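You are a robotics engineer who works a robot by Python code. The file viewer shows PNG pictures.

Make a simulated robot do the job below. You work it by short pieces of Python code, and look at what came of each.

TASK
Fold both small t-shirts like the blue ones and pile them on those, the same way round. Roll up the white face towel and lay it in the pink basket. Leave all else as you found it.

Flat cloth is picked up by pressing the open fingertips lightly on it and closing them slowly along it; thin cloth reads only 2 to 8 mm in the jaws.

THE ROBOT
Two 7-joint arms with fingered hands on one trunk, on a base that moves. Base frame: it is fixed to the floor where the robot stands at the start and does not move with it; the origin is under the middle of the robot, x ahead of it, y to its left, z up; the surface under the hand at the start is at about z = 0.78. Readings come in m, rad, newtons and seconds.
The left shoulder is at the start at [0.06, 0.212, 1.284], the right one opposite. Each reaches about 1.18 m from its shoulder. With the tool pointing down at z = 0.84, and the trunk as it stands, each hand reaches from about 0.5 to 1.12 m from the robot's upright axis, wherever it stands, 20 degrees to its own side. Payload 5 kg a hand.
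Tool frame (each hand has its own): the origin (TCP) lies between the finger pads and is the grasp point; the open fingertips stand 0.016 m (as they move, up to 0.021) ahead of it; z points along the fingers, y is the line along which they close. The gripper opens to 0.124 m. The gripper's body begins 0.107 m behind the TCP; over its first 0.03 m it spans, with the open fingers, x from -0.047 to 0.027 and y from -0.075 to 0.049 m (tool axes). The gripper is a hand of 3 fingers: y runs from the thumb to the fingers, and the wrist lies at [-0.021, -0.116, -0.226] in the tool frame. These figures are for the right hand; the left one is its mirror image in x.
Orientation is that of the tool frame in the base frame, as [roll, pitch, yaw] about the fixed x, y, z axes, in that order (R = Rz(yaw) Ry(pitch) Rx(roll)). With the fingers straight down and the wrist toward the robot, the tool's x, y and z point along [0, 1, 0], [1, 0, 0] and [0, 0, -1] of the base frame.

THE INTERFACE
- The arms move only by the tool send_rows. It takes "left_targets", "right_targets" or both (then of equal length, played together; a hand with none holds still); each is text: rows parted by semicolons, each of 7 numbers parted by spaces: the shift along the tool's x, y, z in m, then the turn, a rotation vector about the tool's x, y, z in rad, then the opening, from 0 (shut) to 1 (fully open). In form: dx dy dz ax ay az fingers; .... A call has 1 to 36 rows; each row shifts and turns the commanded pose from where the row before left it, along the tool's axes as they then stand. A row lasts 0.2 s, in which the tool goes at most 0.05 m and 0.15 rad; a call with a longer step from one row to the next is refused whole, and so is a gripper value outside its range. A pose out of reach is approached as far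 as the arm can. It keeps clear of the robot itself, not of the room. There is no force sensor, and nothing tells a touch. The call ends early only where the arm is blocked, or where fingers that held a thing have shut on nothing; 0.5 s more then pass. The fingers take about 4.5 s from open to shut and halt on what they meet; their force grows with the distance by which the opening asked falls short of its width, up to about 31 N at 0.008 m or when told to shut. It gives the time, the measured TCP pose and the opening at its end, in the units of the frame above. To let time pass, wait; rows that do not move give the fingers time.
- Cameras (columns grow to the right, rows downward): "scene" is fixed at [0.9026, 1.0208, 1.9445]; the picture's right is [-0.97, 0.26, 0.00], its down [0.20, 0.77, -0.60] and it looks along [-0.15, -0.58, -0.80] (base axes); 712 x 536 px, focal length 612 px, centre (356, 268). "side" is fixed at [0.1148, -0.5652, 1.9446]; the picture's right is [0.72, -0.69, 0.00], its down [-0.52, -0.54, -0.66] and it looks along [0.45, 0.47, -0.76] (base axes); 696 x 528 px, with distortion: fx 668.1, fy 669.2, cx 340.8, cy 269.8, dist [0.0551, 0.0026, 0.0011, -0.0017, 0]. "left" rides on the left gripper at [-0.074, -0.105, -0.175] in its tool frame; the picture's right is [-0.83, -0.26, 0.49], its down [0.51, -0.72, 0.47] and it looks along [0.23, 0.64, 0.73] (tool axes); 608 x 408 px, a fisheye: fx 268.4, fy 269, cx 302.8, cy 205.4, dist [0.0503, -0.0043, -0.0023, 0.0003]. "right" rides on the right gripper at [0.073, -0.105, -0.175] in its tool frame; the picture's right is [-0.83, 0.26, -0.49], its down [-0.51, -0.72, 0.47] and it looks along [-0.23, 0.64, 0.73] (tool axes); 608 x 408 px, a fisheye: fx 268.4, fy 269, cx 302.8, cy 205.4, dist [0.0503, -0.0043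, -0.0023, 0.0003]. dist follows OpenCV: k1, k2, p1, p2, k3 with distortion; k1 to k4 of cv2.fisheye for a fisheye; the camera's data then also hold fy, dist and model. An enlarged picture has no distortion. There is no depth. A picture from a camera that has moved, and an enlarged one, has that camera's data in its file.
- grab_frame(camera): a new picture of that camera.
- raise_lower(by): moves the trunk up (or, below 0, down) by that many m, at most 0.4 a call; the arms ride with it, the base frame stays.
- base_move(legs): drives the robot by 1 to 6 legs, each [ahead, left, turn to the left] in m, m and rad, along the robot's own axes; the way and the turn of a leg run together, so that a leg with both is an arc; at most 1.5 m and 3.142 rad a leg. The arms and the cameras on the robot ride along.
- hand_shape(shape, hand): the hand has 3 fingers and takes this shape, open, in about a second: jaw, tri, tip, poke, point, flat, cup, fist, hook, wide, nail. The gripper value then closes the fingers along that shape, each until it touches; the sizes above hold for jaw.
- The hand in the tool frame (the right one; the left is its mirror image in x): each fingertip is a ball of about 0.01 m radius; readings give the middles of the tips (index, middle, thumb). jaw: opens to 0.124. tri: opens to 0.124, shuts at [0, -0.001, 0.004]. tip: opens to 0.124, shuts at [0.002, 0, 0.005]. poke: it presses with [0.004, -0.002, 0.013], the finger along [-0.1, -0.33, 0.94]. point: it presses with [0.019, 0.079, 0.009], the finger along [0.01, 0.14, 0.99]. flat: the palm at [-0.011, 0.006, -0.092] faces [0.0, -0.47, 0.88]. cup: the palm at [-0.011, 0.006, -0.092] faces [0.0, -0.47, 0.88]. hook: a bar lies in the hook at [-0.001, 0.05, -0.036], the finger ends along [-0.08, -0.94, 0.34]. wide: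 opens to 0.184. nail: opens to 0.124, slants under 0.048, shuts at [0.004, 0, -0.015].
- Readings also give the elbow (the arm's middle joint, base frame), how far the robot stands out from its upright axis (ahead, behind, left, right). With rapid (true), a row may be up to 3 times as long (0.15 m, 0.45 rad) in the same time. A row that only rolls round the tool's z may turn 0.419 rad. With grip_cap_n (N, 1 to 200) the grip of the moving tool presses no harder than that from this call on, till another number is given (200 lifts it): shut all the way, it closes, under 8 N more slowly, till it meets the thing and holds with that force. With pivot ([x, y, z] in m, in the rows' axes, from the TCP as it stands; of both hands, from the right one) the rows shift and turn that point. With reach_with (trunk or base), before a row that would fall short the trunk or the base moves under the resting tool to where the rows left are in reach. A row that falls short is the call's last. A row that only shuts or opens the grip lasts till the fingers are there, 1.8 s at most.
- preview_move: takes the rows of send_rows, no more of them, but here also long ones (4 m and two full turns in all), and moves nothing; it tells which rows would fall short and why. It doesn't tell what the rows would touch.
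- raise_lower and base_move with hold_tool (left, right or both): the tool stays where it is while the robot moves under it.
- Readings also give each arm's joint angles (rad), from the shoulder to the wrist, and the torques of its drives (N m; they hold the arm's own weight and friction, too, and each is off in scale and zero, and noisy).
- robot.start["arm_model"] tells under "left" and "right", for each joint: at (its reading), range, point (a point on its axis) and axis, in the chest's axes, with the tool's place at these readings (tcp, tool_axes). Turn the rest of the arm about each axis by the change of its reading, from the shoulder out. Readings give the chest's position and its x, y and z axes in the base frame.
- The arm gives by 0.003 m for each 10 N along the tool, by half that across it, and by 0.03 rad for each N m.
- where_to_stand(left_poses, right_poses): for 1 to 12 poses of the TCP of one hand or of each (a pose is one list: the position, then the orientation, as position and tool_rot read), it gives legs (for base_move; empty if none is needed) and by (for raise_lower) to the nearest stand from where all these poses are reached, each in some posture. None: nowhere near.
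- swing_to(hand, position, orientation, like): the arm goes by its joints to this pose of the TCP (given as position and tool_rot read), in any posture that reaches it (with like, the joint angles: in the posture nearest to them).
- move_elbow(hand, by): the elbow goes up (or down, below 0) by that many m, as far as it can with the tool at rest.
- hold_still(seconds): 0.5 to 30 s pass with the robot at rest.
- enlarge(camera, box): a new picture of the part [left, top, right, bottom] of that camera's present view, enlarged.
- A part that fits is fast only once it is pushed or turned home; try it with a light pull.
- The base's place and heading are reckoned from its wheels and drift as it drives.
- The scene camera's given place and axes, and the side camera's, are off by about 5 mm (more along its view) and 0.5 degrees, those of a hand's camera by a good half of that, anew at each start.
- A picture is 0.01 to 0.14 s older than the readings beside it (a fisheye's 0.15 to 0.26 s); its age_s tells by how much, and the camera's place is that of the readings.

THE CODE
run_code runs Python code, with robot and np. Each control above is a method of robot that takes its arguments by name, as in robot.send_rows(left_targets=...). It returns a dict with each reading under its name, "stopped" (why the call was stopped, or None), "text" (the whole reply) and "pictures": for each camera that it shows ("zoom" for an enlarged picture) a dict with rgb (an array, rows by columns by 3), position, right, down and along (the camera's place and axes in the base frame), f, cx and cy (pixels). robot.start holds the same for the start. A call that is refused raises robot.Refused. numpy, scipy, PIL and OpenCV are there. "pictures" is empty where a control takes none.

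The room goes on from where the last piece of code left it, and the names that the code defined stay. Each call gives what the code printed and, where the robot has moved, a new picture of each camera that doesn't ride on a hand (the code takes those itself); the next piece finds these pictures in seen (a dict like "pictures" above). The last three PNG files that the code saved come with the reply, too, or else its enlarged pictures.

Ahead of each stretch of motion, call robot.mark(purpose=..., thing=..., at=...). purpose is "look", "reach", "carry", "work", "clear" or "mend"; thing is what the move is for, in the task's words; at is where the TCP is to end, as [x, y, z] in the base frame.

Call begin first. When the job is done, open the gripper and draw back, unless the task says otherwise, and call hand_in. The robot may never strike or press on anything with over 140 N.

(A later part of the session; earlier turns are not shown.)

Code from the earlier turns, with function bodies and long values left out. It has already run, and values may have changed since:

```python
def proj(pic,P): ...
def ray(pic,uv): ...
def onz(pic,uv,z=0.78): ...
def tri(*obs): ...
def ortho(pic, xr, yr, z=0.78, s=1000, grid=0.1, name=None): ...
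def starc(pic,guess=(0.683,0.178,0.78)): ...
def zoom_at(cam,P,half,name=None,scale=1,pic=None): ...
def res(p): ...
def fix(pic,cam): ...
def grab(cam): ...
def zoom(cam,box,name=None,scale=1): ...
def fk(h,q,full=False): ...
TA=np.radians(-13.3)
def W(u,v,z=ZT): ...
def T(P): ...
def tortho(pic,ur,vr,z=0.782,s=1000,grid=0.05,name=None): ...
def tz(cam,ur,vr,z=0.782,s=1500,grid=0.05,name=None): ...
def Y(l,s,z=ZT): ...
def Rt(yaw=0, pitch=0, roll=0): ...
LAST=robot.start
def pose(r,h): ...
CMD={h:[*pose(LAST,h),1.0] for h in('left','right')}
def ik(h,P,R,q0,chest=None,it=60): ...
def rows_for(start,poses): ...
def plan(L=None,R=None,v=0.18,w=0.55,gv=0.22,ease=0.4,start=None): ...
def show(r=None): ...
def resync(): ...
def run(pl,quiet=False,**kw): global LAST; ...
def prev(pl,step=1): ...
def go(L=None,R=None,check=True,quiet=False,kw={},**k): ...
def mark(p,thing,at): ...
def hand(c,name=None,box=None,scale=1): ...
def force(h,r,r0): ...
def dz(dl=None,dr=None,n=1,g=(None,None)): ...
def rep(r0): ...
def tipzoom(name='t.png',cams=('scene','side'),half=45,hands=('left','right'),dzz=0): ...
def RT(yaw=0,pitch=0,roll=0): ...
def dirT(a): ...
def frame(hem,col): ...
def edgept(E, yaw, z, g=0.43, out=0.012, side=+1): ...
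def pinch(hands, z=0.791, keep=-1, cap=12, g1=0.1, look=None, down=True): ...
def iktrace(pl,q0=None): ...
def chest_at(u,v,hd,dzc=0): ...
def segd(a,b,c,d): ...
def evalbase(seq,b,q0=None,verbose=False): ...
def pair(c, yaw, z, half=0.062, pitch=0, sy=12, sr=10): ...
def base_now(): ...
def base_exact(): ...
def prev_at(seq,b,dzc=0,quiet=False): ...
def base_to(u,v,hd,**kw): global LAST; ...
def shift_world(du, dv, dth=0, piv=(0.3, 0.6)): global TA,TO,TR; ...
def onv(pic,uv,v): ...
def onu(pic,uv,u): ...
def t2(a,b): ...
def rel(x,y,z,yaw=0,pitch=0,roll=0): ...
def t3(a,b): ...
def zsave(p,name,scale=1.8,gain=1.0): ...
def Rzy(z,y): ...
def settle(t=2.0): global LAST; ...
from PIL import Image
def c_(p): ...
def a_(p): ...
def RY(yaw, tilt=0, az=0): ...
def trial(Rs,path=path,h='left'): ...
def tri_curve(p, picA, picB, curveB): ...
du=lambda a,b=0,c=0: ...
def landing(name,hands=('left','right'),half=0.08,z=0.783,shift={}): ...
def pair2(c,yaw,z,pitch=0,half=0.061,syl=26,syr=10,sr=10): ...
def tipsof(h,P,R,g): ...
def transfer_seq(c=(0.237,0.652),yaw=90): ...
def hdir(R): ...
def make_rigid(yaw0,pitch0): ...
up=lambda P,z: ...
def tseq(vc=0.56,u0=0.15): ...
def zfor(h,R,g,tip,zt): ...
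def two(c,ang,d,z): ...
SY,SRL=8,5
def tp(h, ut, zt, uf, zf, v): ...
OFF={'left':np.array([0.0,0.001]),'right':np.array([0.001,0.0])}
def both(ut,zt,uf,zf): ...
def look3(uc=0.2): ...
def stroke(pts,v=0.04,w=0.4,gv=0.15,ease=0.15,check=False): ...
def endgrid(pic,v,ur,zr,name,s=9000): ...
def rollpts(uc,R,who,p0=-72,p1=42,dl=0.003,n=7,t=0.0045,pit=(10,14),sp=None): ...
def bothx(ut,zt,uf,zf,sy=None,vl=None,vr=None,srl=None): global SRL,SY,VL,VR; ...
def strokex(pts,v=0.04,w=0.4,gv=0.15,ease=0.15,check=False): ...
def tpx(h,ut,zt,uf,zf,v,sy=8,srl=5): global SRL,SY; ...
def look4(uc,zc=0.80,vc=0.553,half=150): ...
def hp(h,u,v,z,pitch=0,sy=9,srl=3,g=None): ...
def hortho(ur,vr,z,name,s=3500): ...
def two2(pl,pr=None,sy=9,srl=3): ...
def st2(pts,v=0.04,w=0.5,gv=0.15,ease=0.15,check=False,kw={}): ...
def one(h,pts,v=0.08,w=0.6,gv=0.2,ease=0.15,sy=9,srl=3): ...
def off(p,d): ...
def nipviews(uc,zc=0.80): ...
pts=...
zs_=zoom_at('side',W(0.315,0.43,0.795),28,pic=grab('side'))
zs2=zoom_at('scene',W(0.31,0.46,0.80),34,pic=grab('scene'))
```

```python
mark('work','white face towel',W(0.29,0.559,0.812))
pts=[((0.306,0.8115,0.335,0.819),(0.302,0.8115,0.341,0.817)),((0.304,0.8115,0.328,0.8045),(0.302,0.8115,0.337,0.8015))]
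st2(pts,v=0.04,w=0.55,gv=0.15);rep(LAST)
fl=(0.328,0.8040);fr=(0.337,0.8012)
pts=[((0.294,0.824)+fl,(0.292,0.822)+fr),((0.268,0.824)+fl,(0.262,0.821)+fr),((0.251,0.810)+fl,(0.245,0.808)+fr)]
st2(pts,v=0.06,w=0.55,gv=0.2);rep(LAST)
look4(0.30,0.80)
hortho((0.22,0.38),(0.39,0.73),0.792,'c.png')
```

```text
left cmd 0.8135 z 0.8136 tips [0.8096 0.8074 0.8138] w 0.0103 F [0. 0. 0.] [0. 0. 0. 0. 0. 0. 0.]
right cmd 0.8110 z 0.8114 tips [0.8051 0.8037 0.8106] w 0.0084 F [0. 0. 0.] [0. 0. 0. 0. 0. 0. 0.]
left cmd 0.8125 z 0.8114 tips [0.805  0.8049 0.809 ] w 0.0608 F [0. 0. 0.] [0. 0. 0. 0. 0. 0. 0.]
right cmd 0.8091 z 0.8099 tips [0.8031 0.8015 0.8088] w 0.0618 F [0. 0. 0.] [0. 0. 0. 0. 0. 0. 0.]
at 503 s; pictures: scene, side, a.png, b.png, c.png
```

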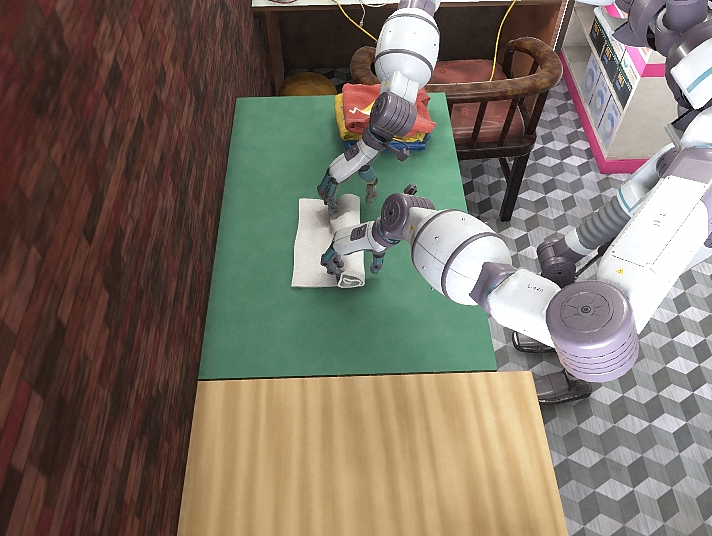

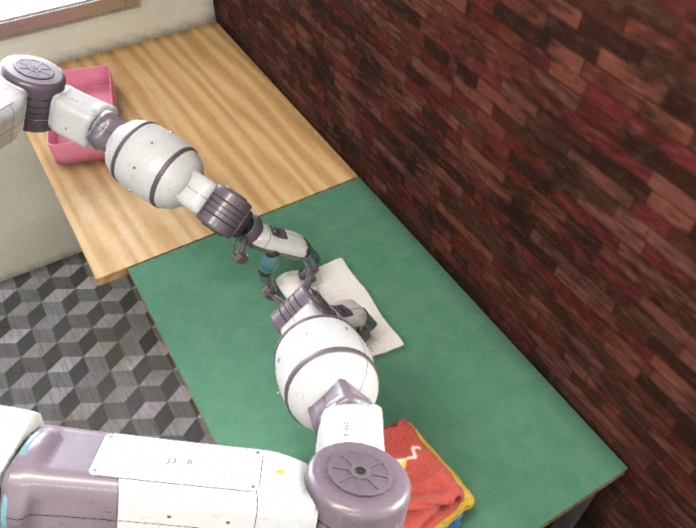

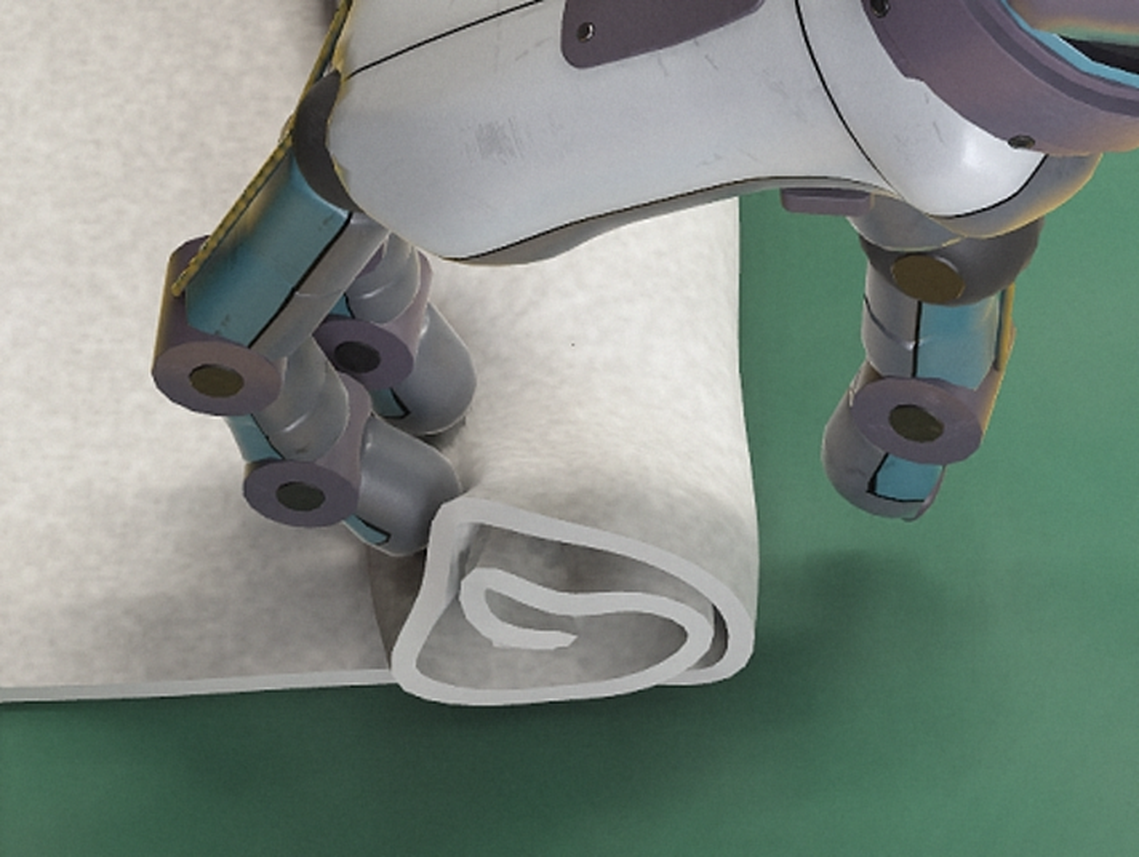

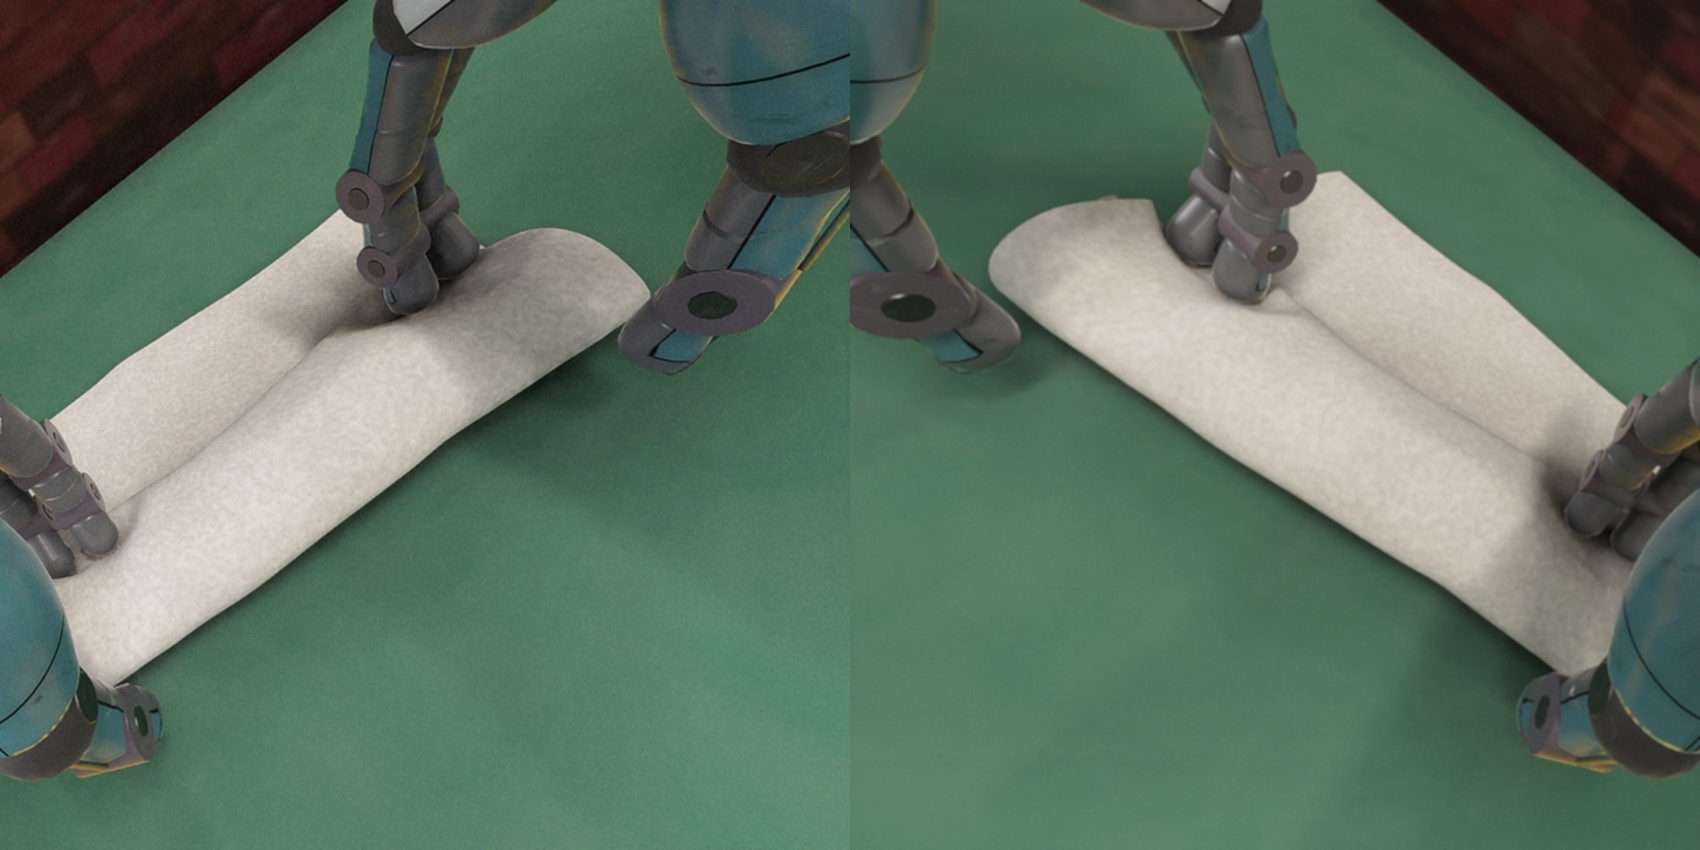

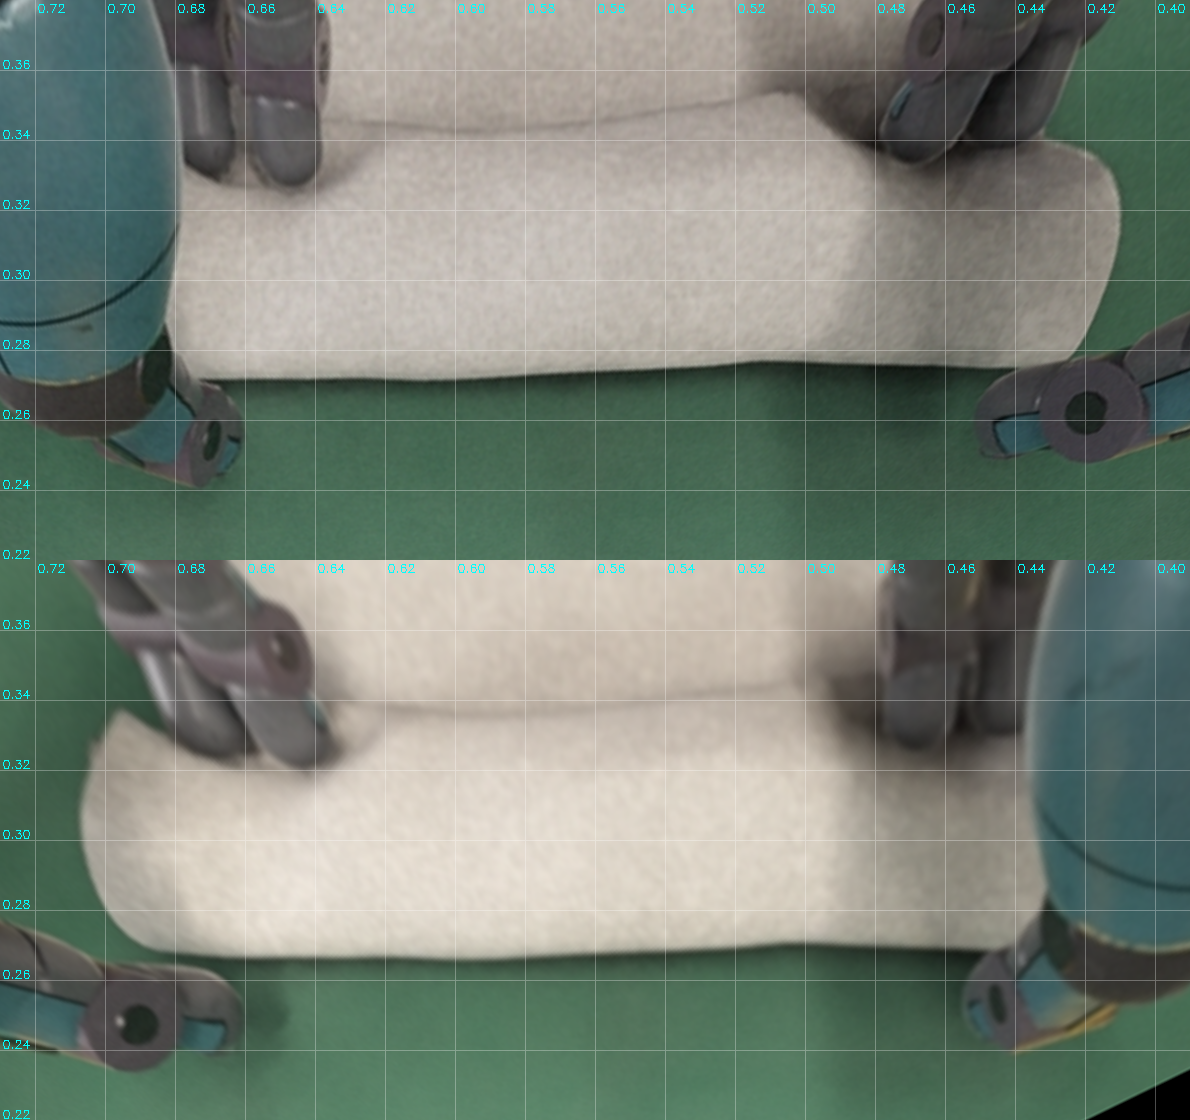

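```python
mark('work','white face towel',W(0.318,0.559,0.808))
fl=(0.328,0.8040);fr=(0.336,0.8012)
pts=[((a,z)+fl,(b,zr)+fr) for a,b,z,zr in[(0.253,0.249,0.796,0.795),(0.257,0.254,0.7882,0.7875),(0.271,0.270,0.7885,0.788),(0.284,0.288,0.7935,0.793),(0.294,0.300,0.800,0.799),(0.299,0.307,0.8035,0.802)]]
st2(pts,v=0.04,gv=0.15,w=0.45);rep(LAST)
look4(0.31,0.805);nipviews(0.315,0.81)
```

```text
left cmd 0.8092 z 0.8085 tips [0.8058 0.8053 0.8054] w 0.0157 F [0. 0. 0.] [0. 0. 0. 0. 0. 0. 0.]
right cmd 0.8061 z 0.8063 tips [0.8031 0.8023 0.8044] w 0.0208 F [0. 0. 0.] [0. 0. 0. 0. 0. 0. 0.]
at 508 s; pictures: scene, side, a.png, b.png, c.png
```

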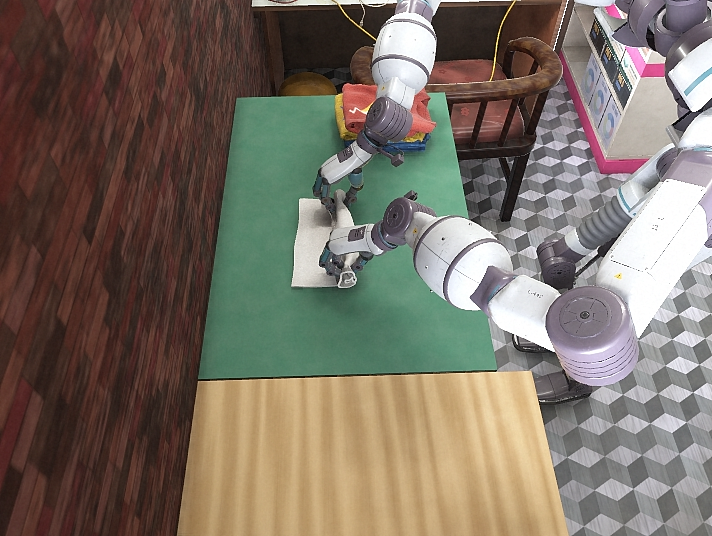

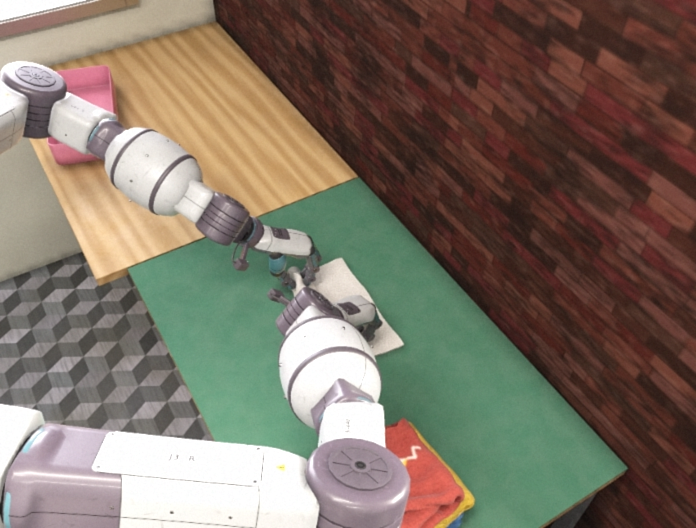

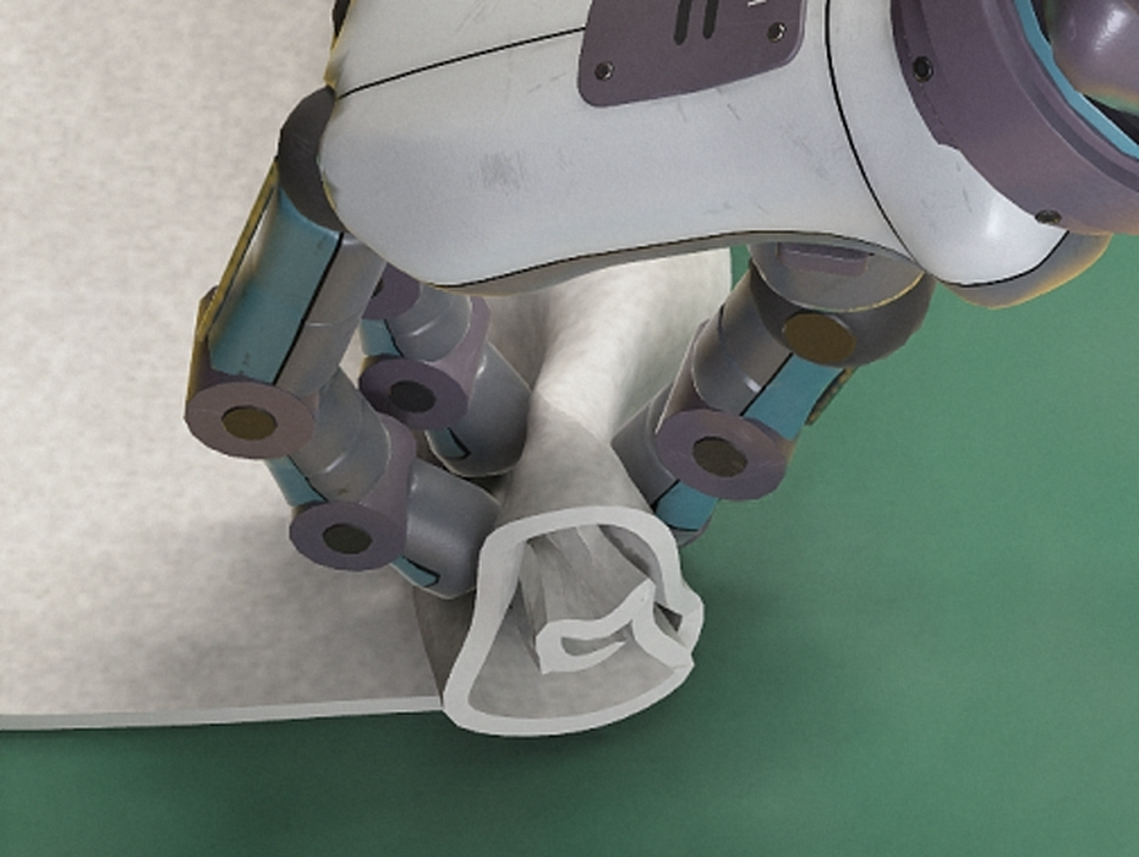

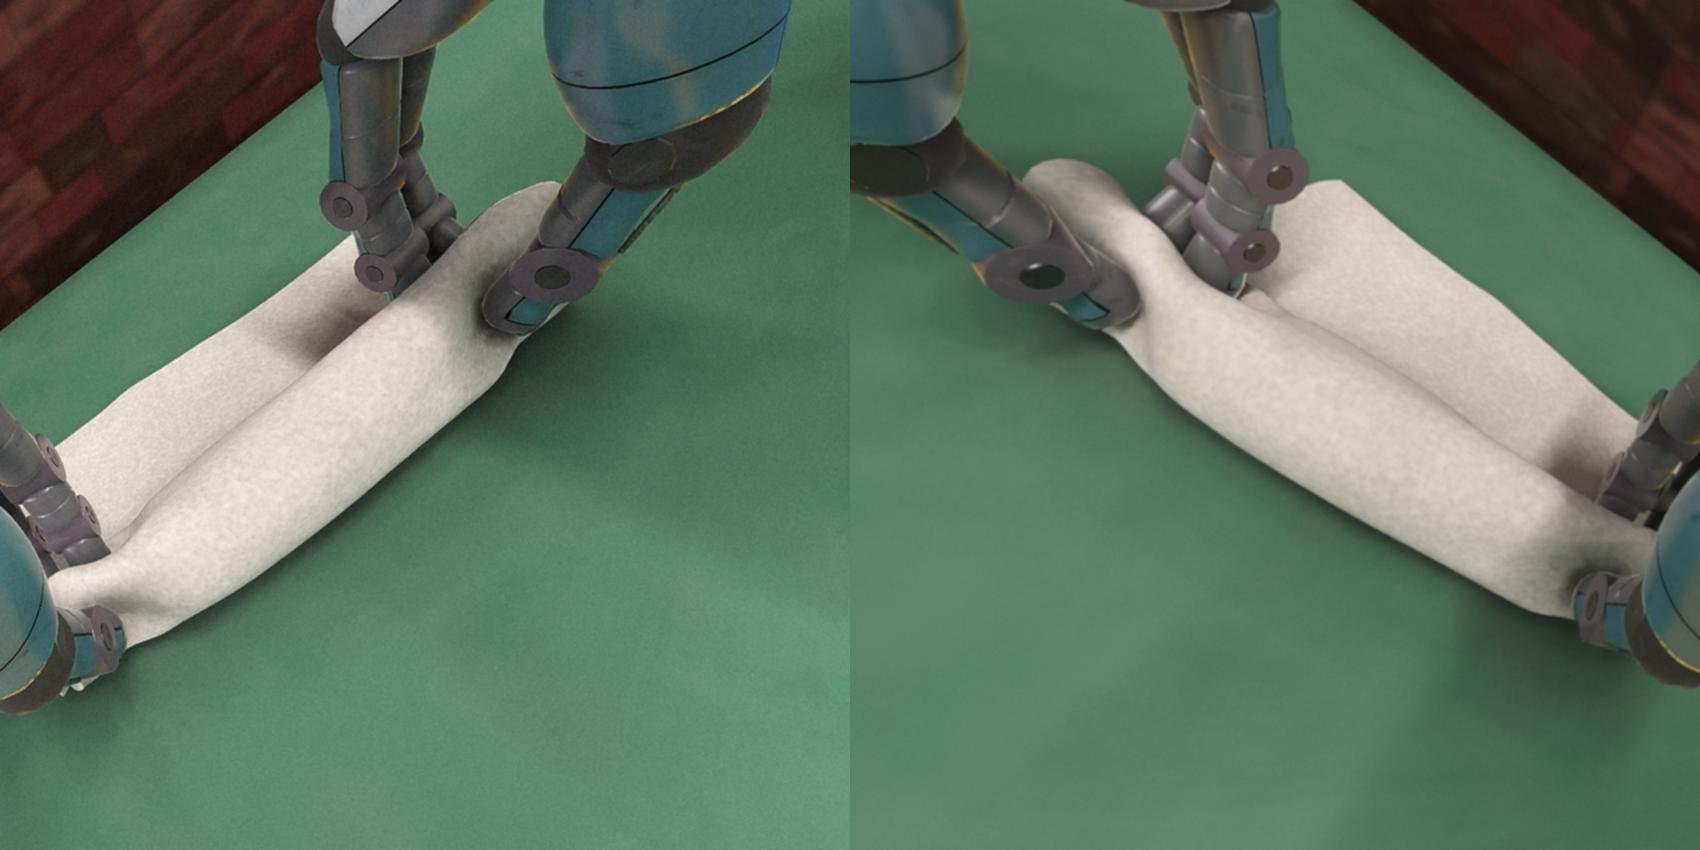

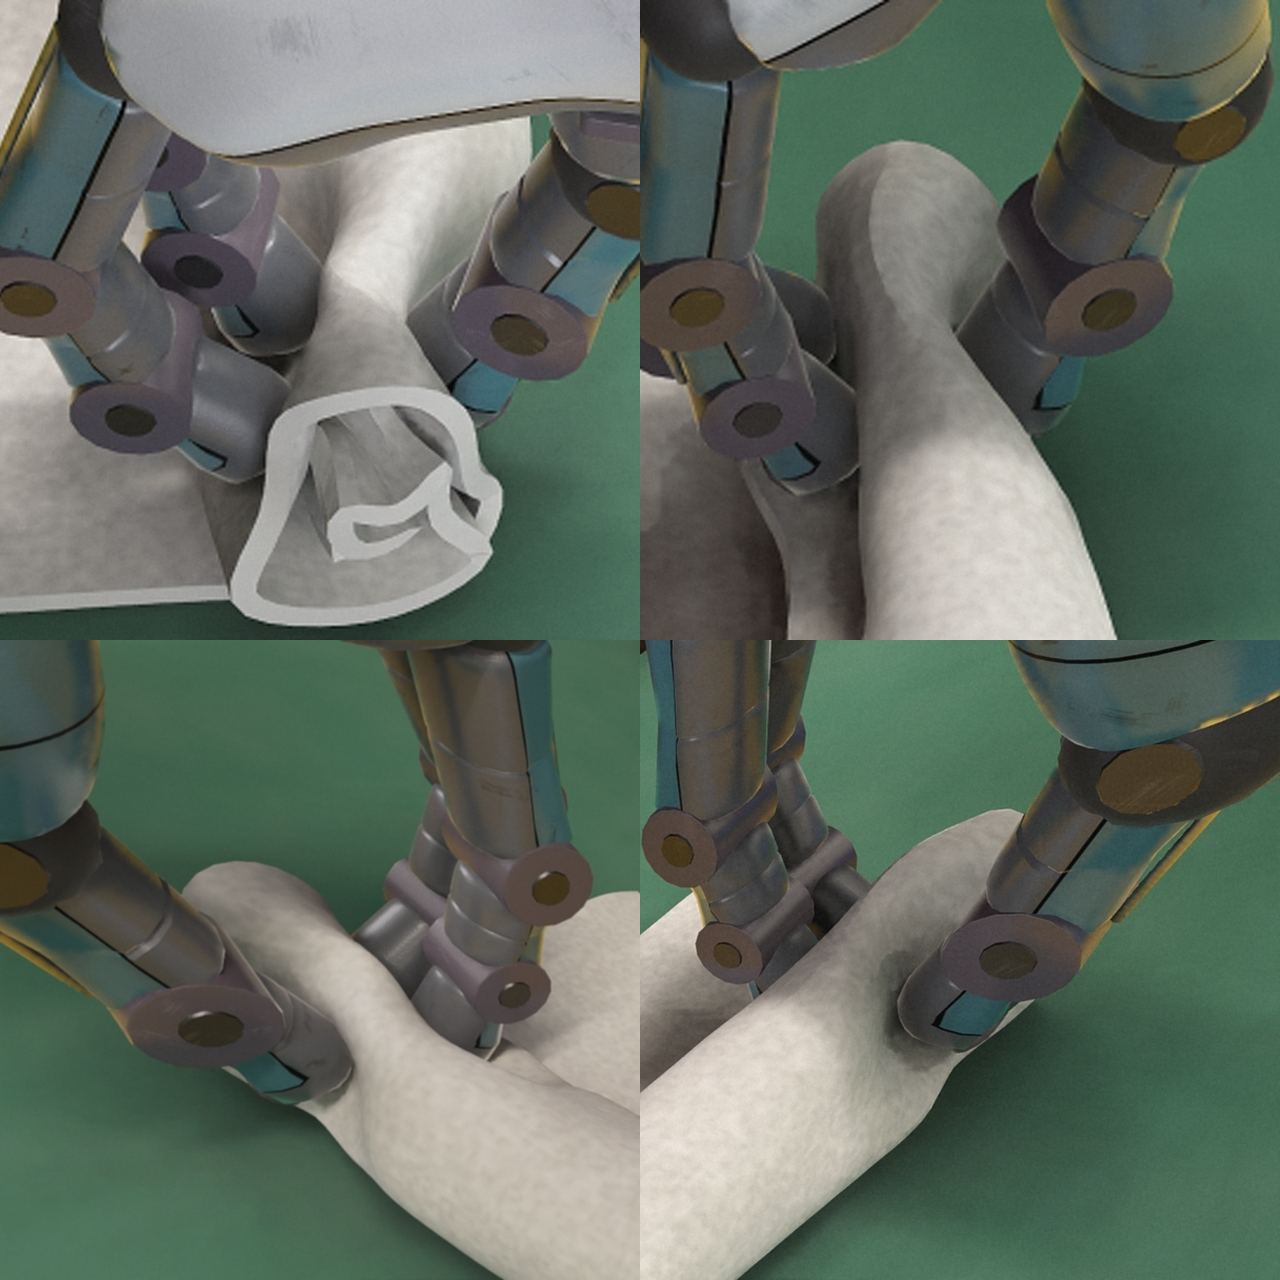

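```python
PL,PR=T(CMD['left'][0]),T(CMD['right'][0]);print(PL,PR)
mark('work','white face towel',W(0.362,0.559,0.817))
Lp=[hp('left',0.314,0.662,0.819,-8,9,3,0.03),hp('left',0.322,0.663,0.827,-27,11,3,0.03),hp('left',0.343,0.663,0.825,-38,12,3,0.03),hp('left',0.362,0.663,0.817,-39,12,3,0.03)]
Rp=[hp('right',0.320,0.456,0.817,-8,9,3,0.03),hp('right',0.324,0.455,0.826,-27,11,3,0.03),hp('right',0.343,0.455,0.824,-38,12,3,0.03),hp('right',0.361,0.455,0.816,-39,12,3,0.03)]
go(Lp,Rp,v=0.045,w=0.5,ease=0.2,quiet=True,check=True,kw=dict(grip_cap_n=9));rep(LAST)
look4(0.345,0.80)
zs_=zoom_at('side',W(0.335,0.44,0.795),30,pic=grab('side')); zsave(zs_,'c.png',1.3,1.0)
```

```text
[0.3129014  0.662      0.80916833] [0.32208849 0.456      0.80606095]
12 rows; every row is in reach
left cmd 0.8170 z 0.8164 tips [0.8051 0.8004 0.8228] w 0.013 F [0. 0. 0.] [0. 0. 0. 0. 0. 0. 0.]
right cmd 0.8160 z 0.8163 tips [0.8039 0.7987 0.8241] w 0.0186 F [0. 0. 0.] [0. 0. 0. 0. 0. 0. 0.]
at 511 s; pictures: scene, side, a.png, b.png, c.png
```

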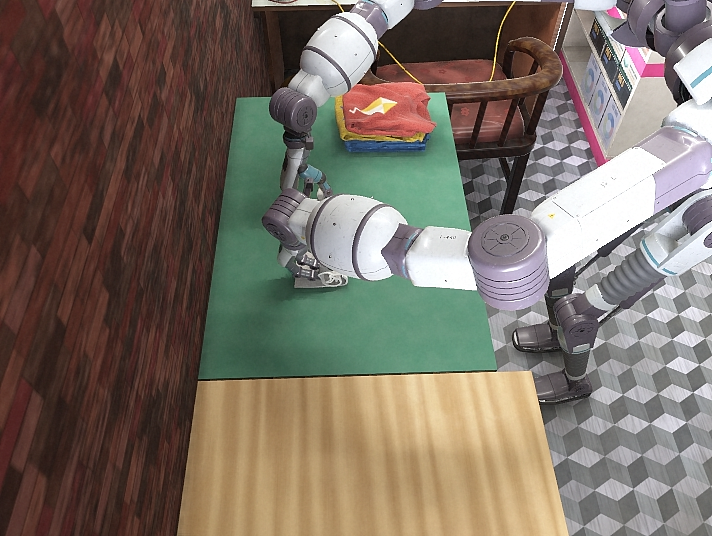

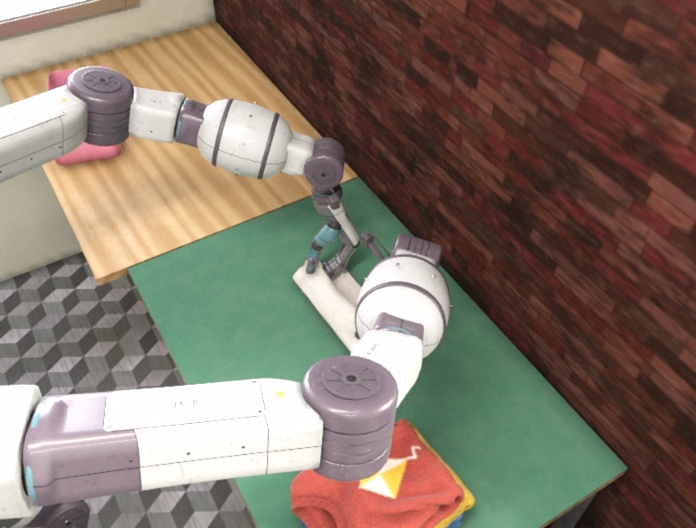

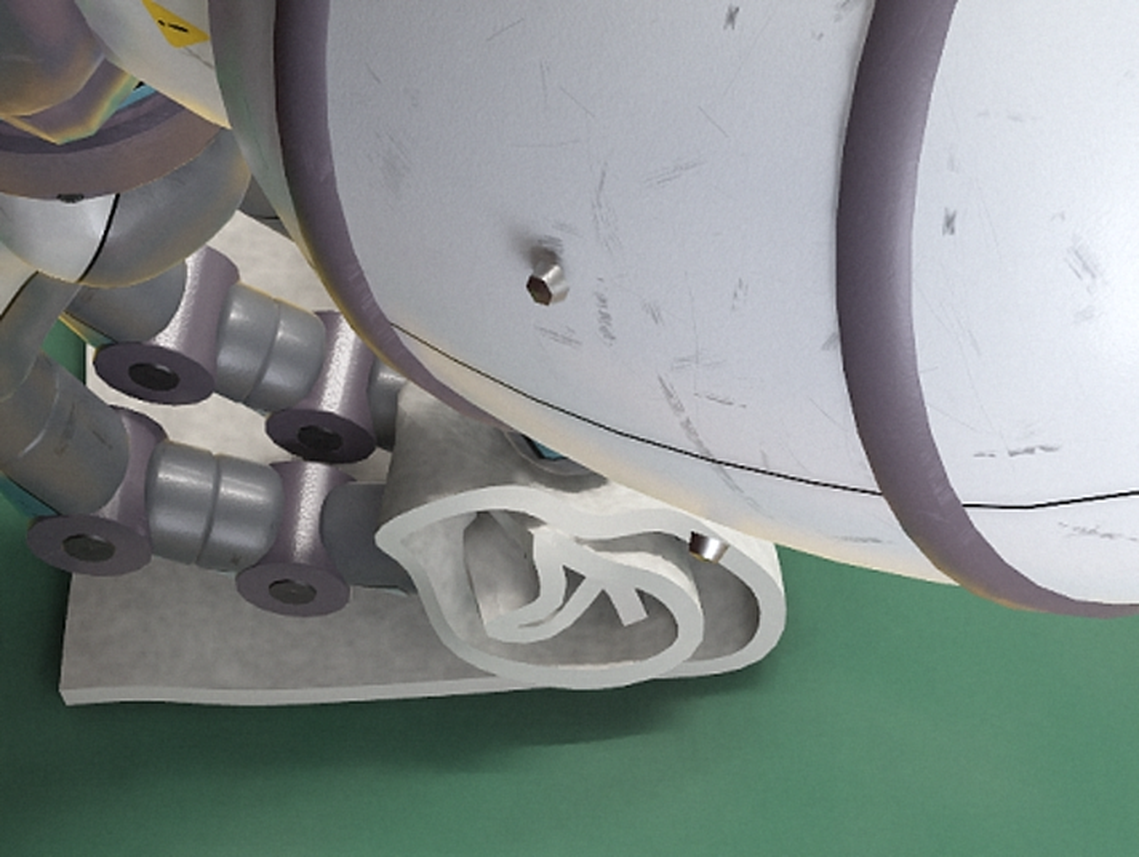

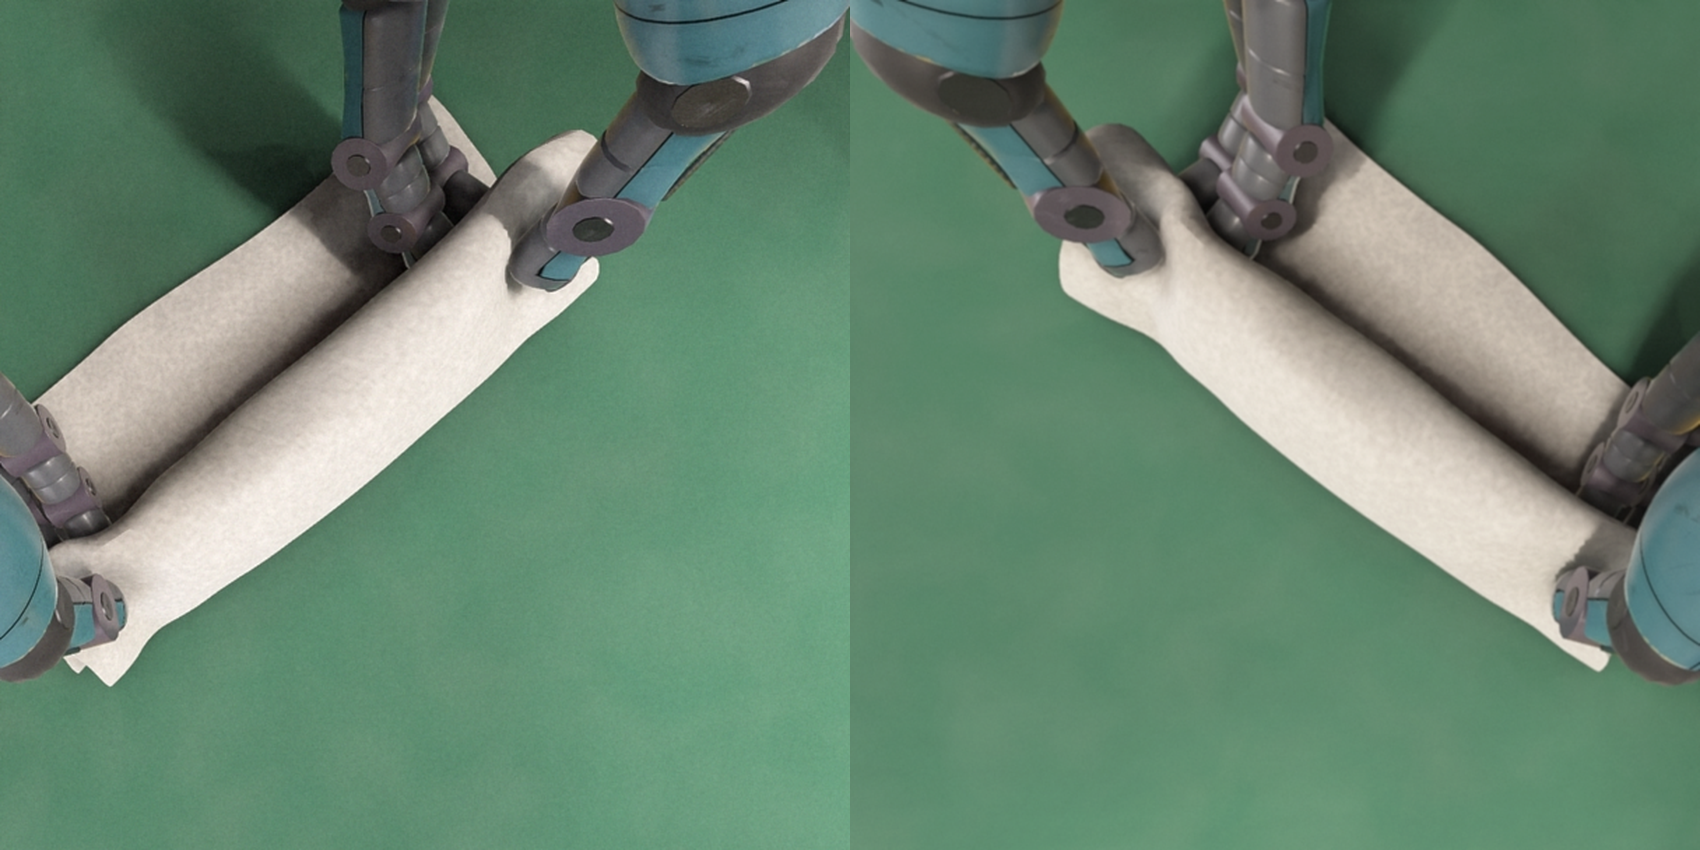

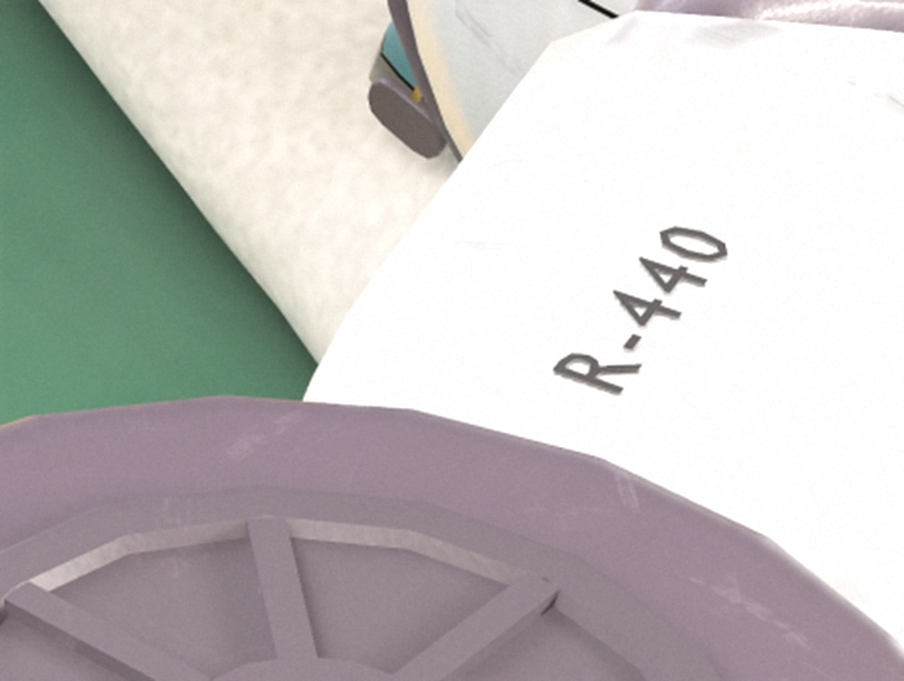

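```python
import inspect
print(CMD)
rep(LAST)
```

```text
{'left': [array([0.75666348, 0.17507369, 0.817     ]), array([[ 0.34969005,  0.69194499, -0.63160827],
       [ 0.92106498, -0.37721067,  0.0967027 ],
       [-0.17133643, -0.61556823, -0.76923311]]), np.float64(0.03)], 'right': [array([ 0.70783995, -0.02711746,  0.816     ]), array([[ 0.09973838,  0.78760505, -0.60805472],
       [ 0.98015105,  0.02745986,  0.19634121],
       [ 0.17133643, -0.61556823, -0.76923311]]), np.float64(0.03)]}
left cmd 0.8170 z 0.8164 tips [0.8051 0.8004 0.8228] w 0.013 F [0. 0. 0.] [0. 0. 0. 0. 0. 0. 0.]
right cmd 0.8160 z 0.8163 tips [0.8039 0.7987 0.8241] w 0.0186 F [0. 0. 0.] [0. 0. 0. 0. 0. 0. 0.]
at 511 s; pictures: none, as the robot has not moved
```

```python
print(OFF,SY,SRL,TA)
p=grab('scene');Image.fromarray(p['rgb']).resize((1424,1072),Image.LANCZOS).save('a.png')
p=grab('side');Image.fromarray(p['rgb']).resize((1392,1056),Image.LANCZOS).save('b.png')
nipviews(0.36)
```

```text
{'left': array([0.   , 0.001]), 'right': array([0.001, 0.   ])} 8 5 -0.23212879051524585
at 511 s; pictures: a.png, b.png, c.png
```

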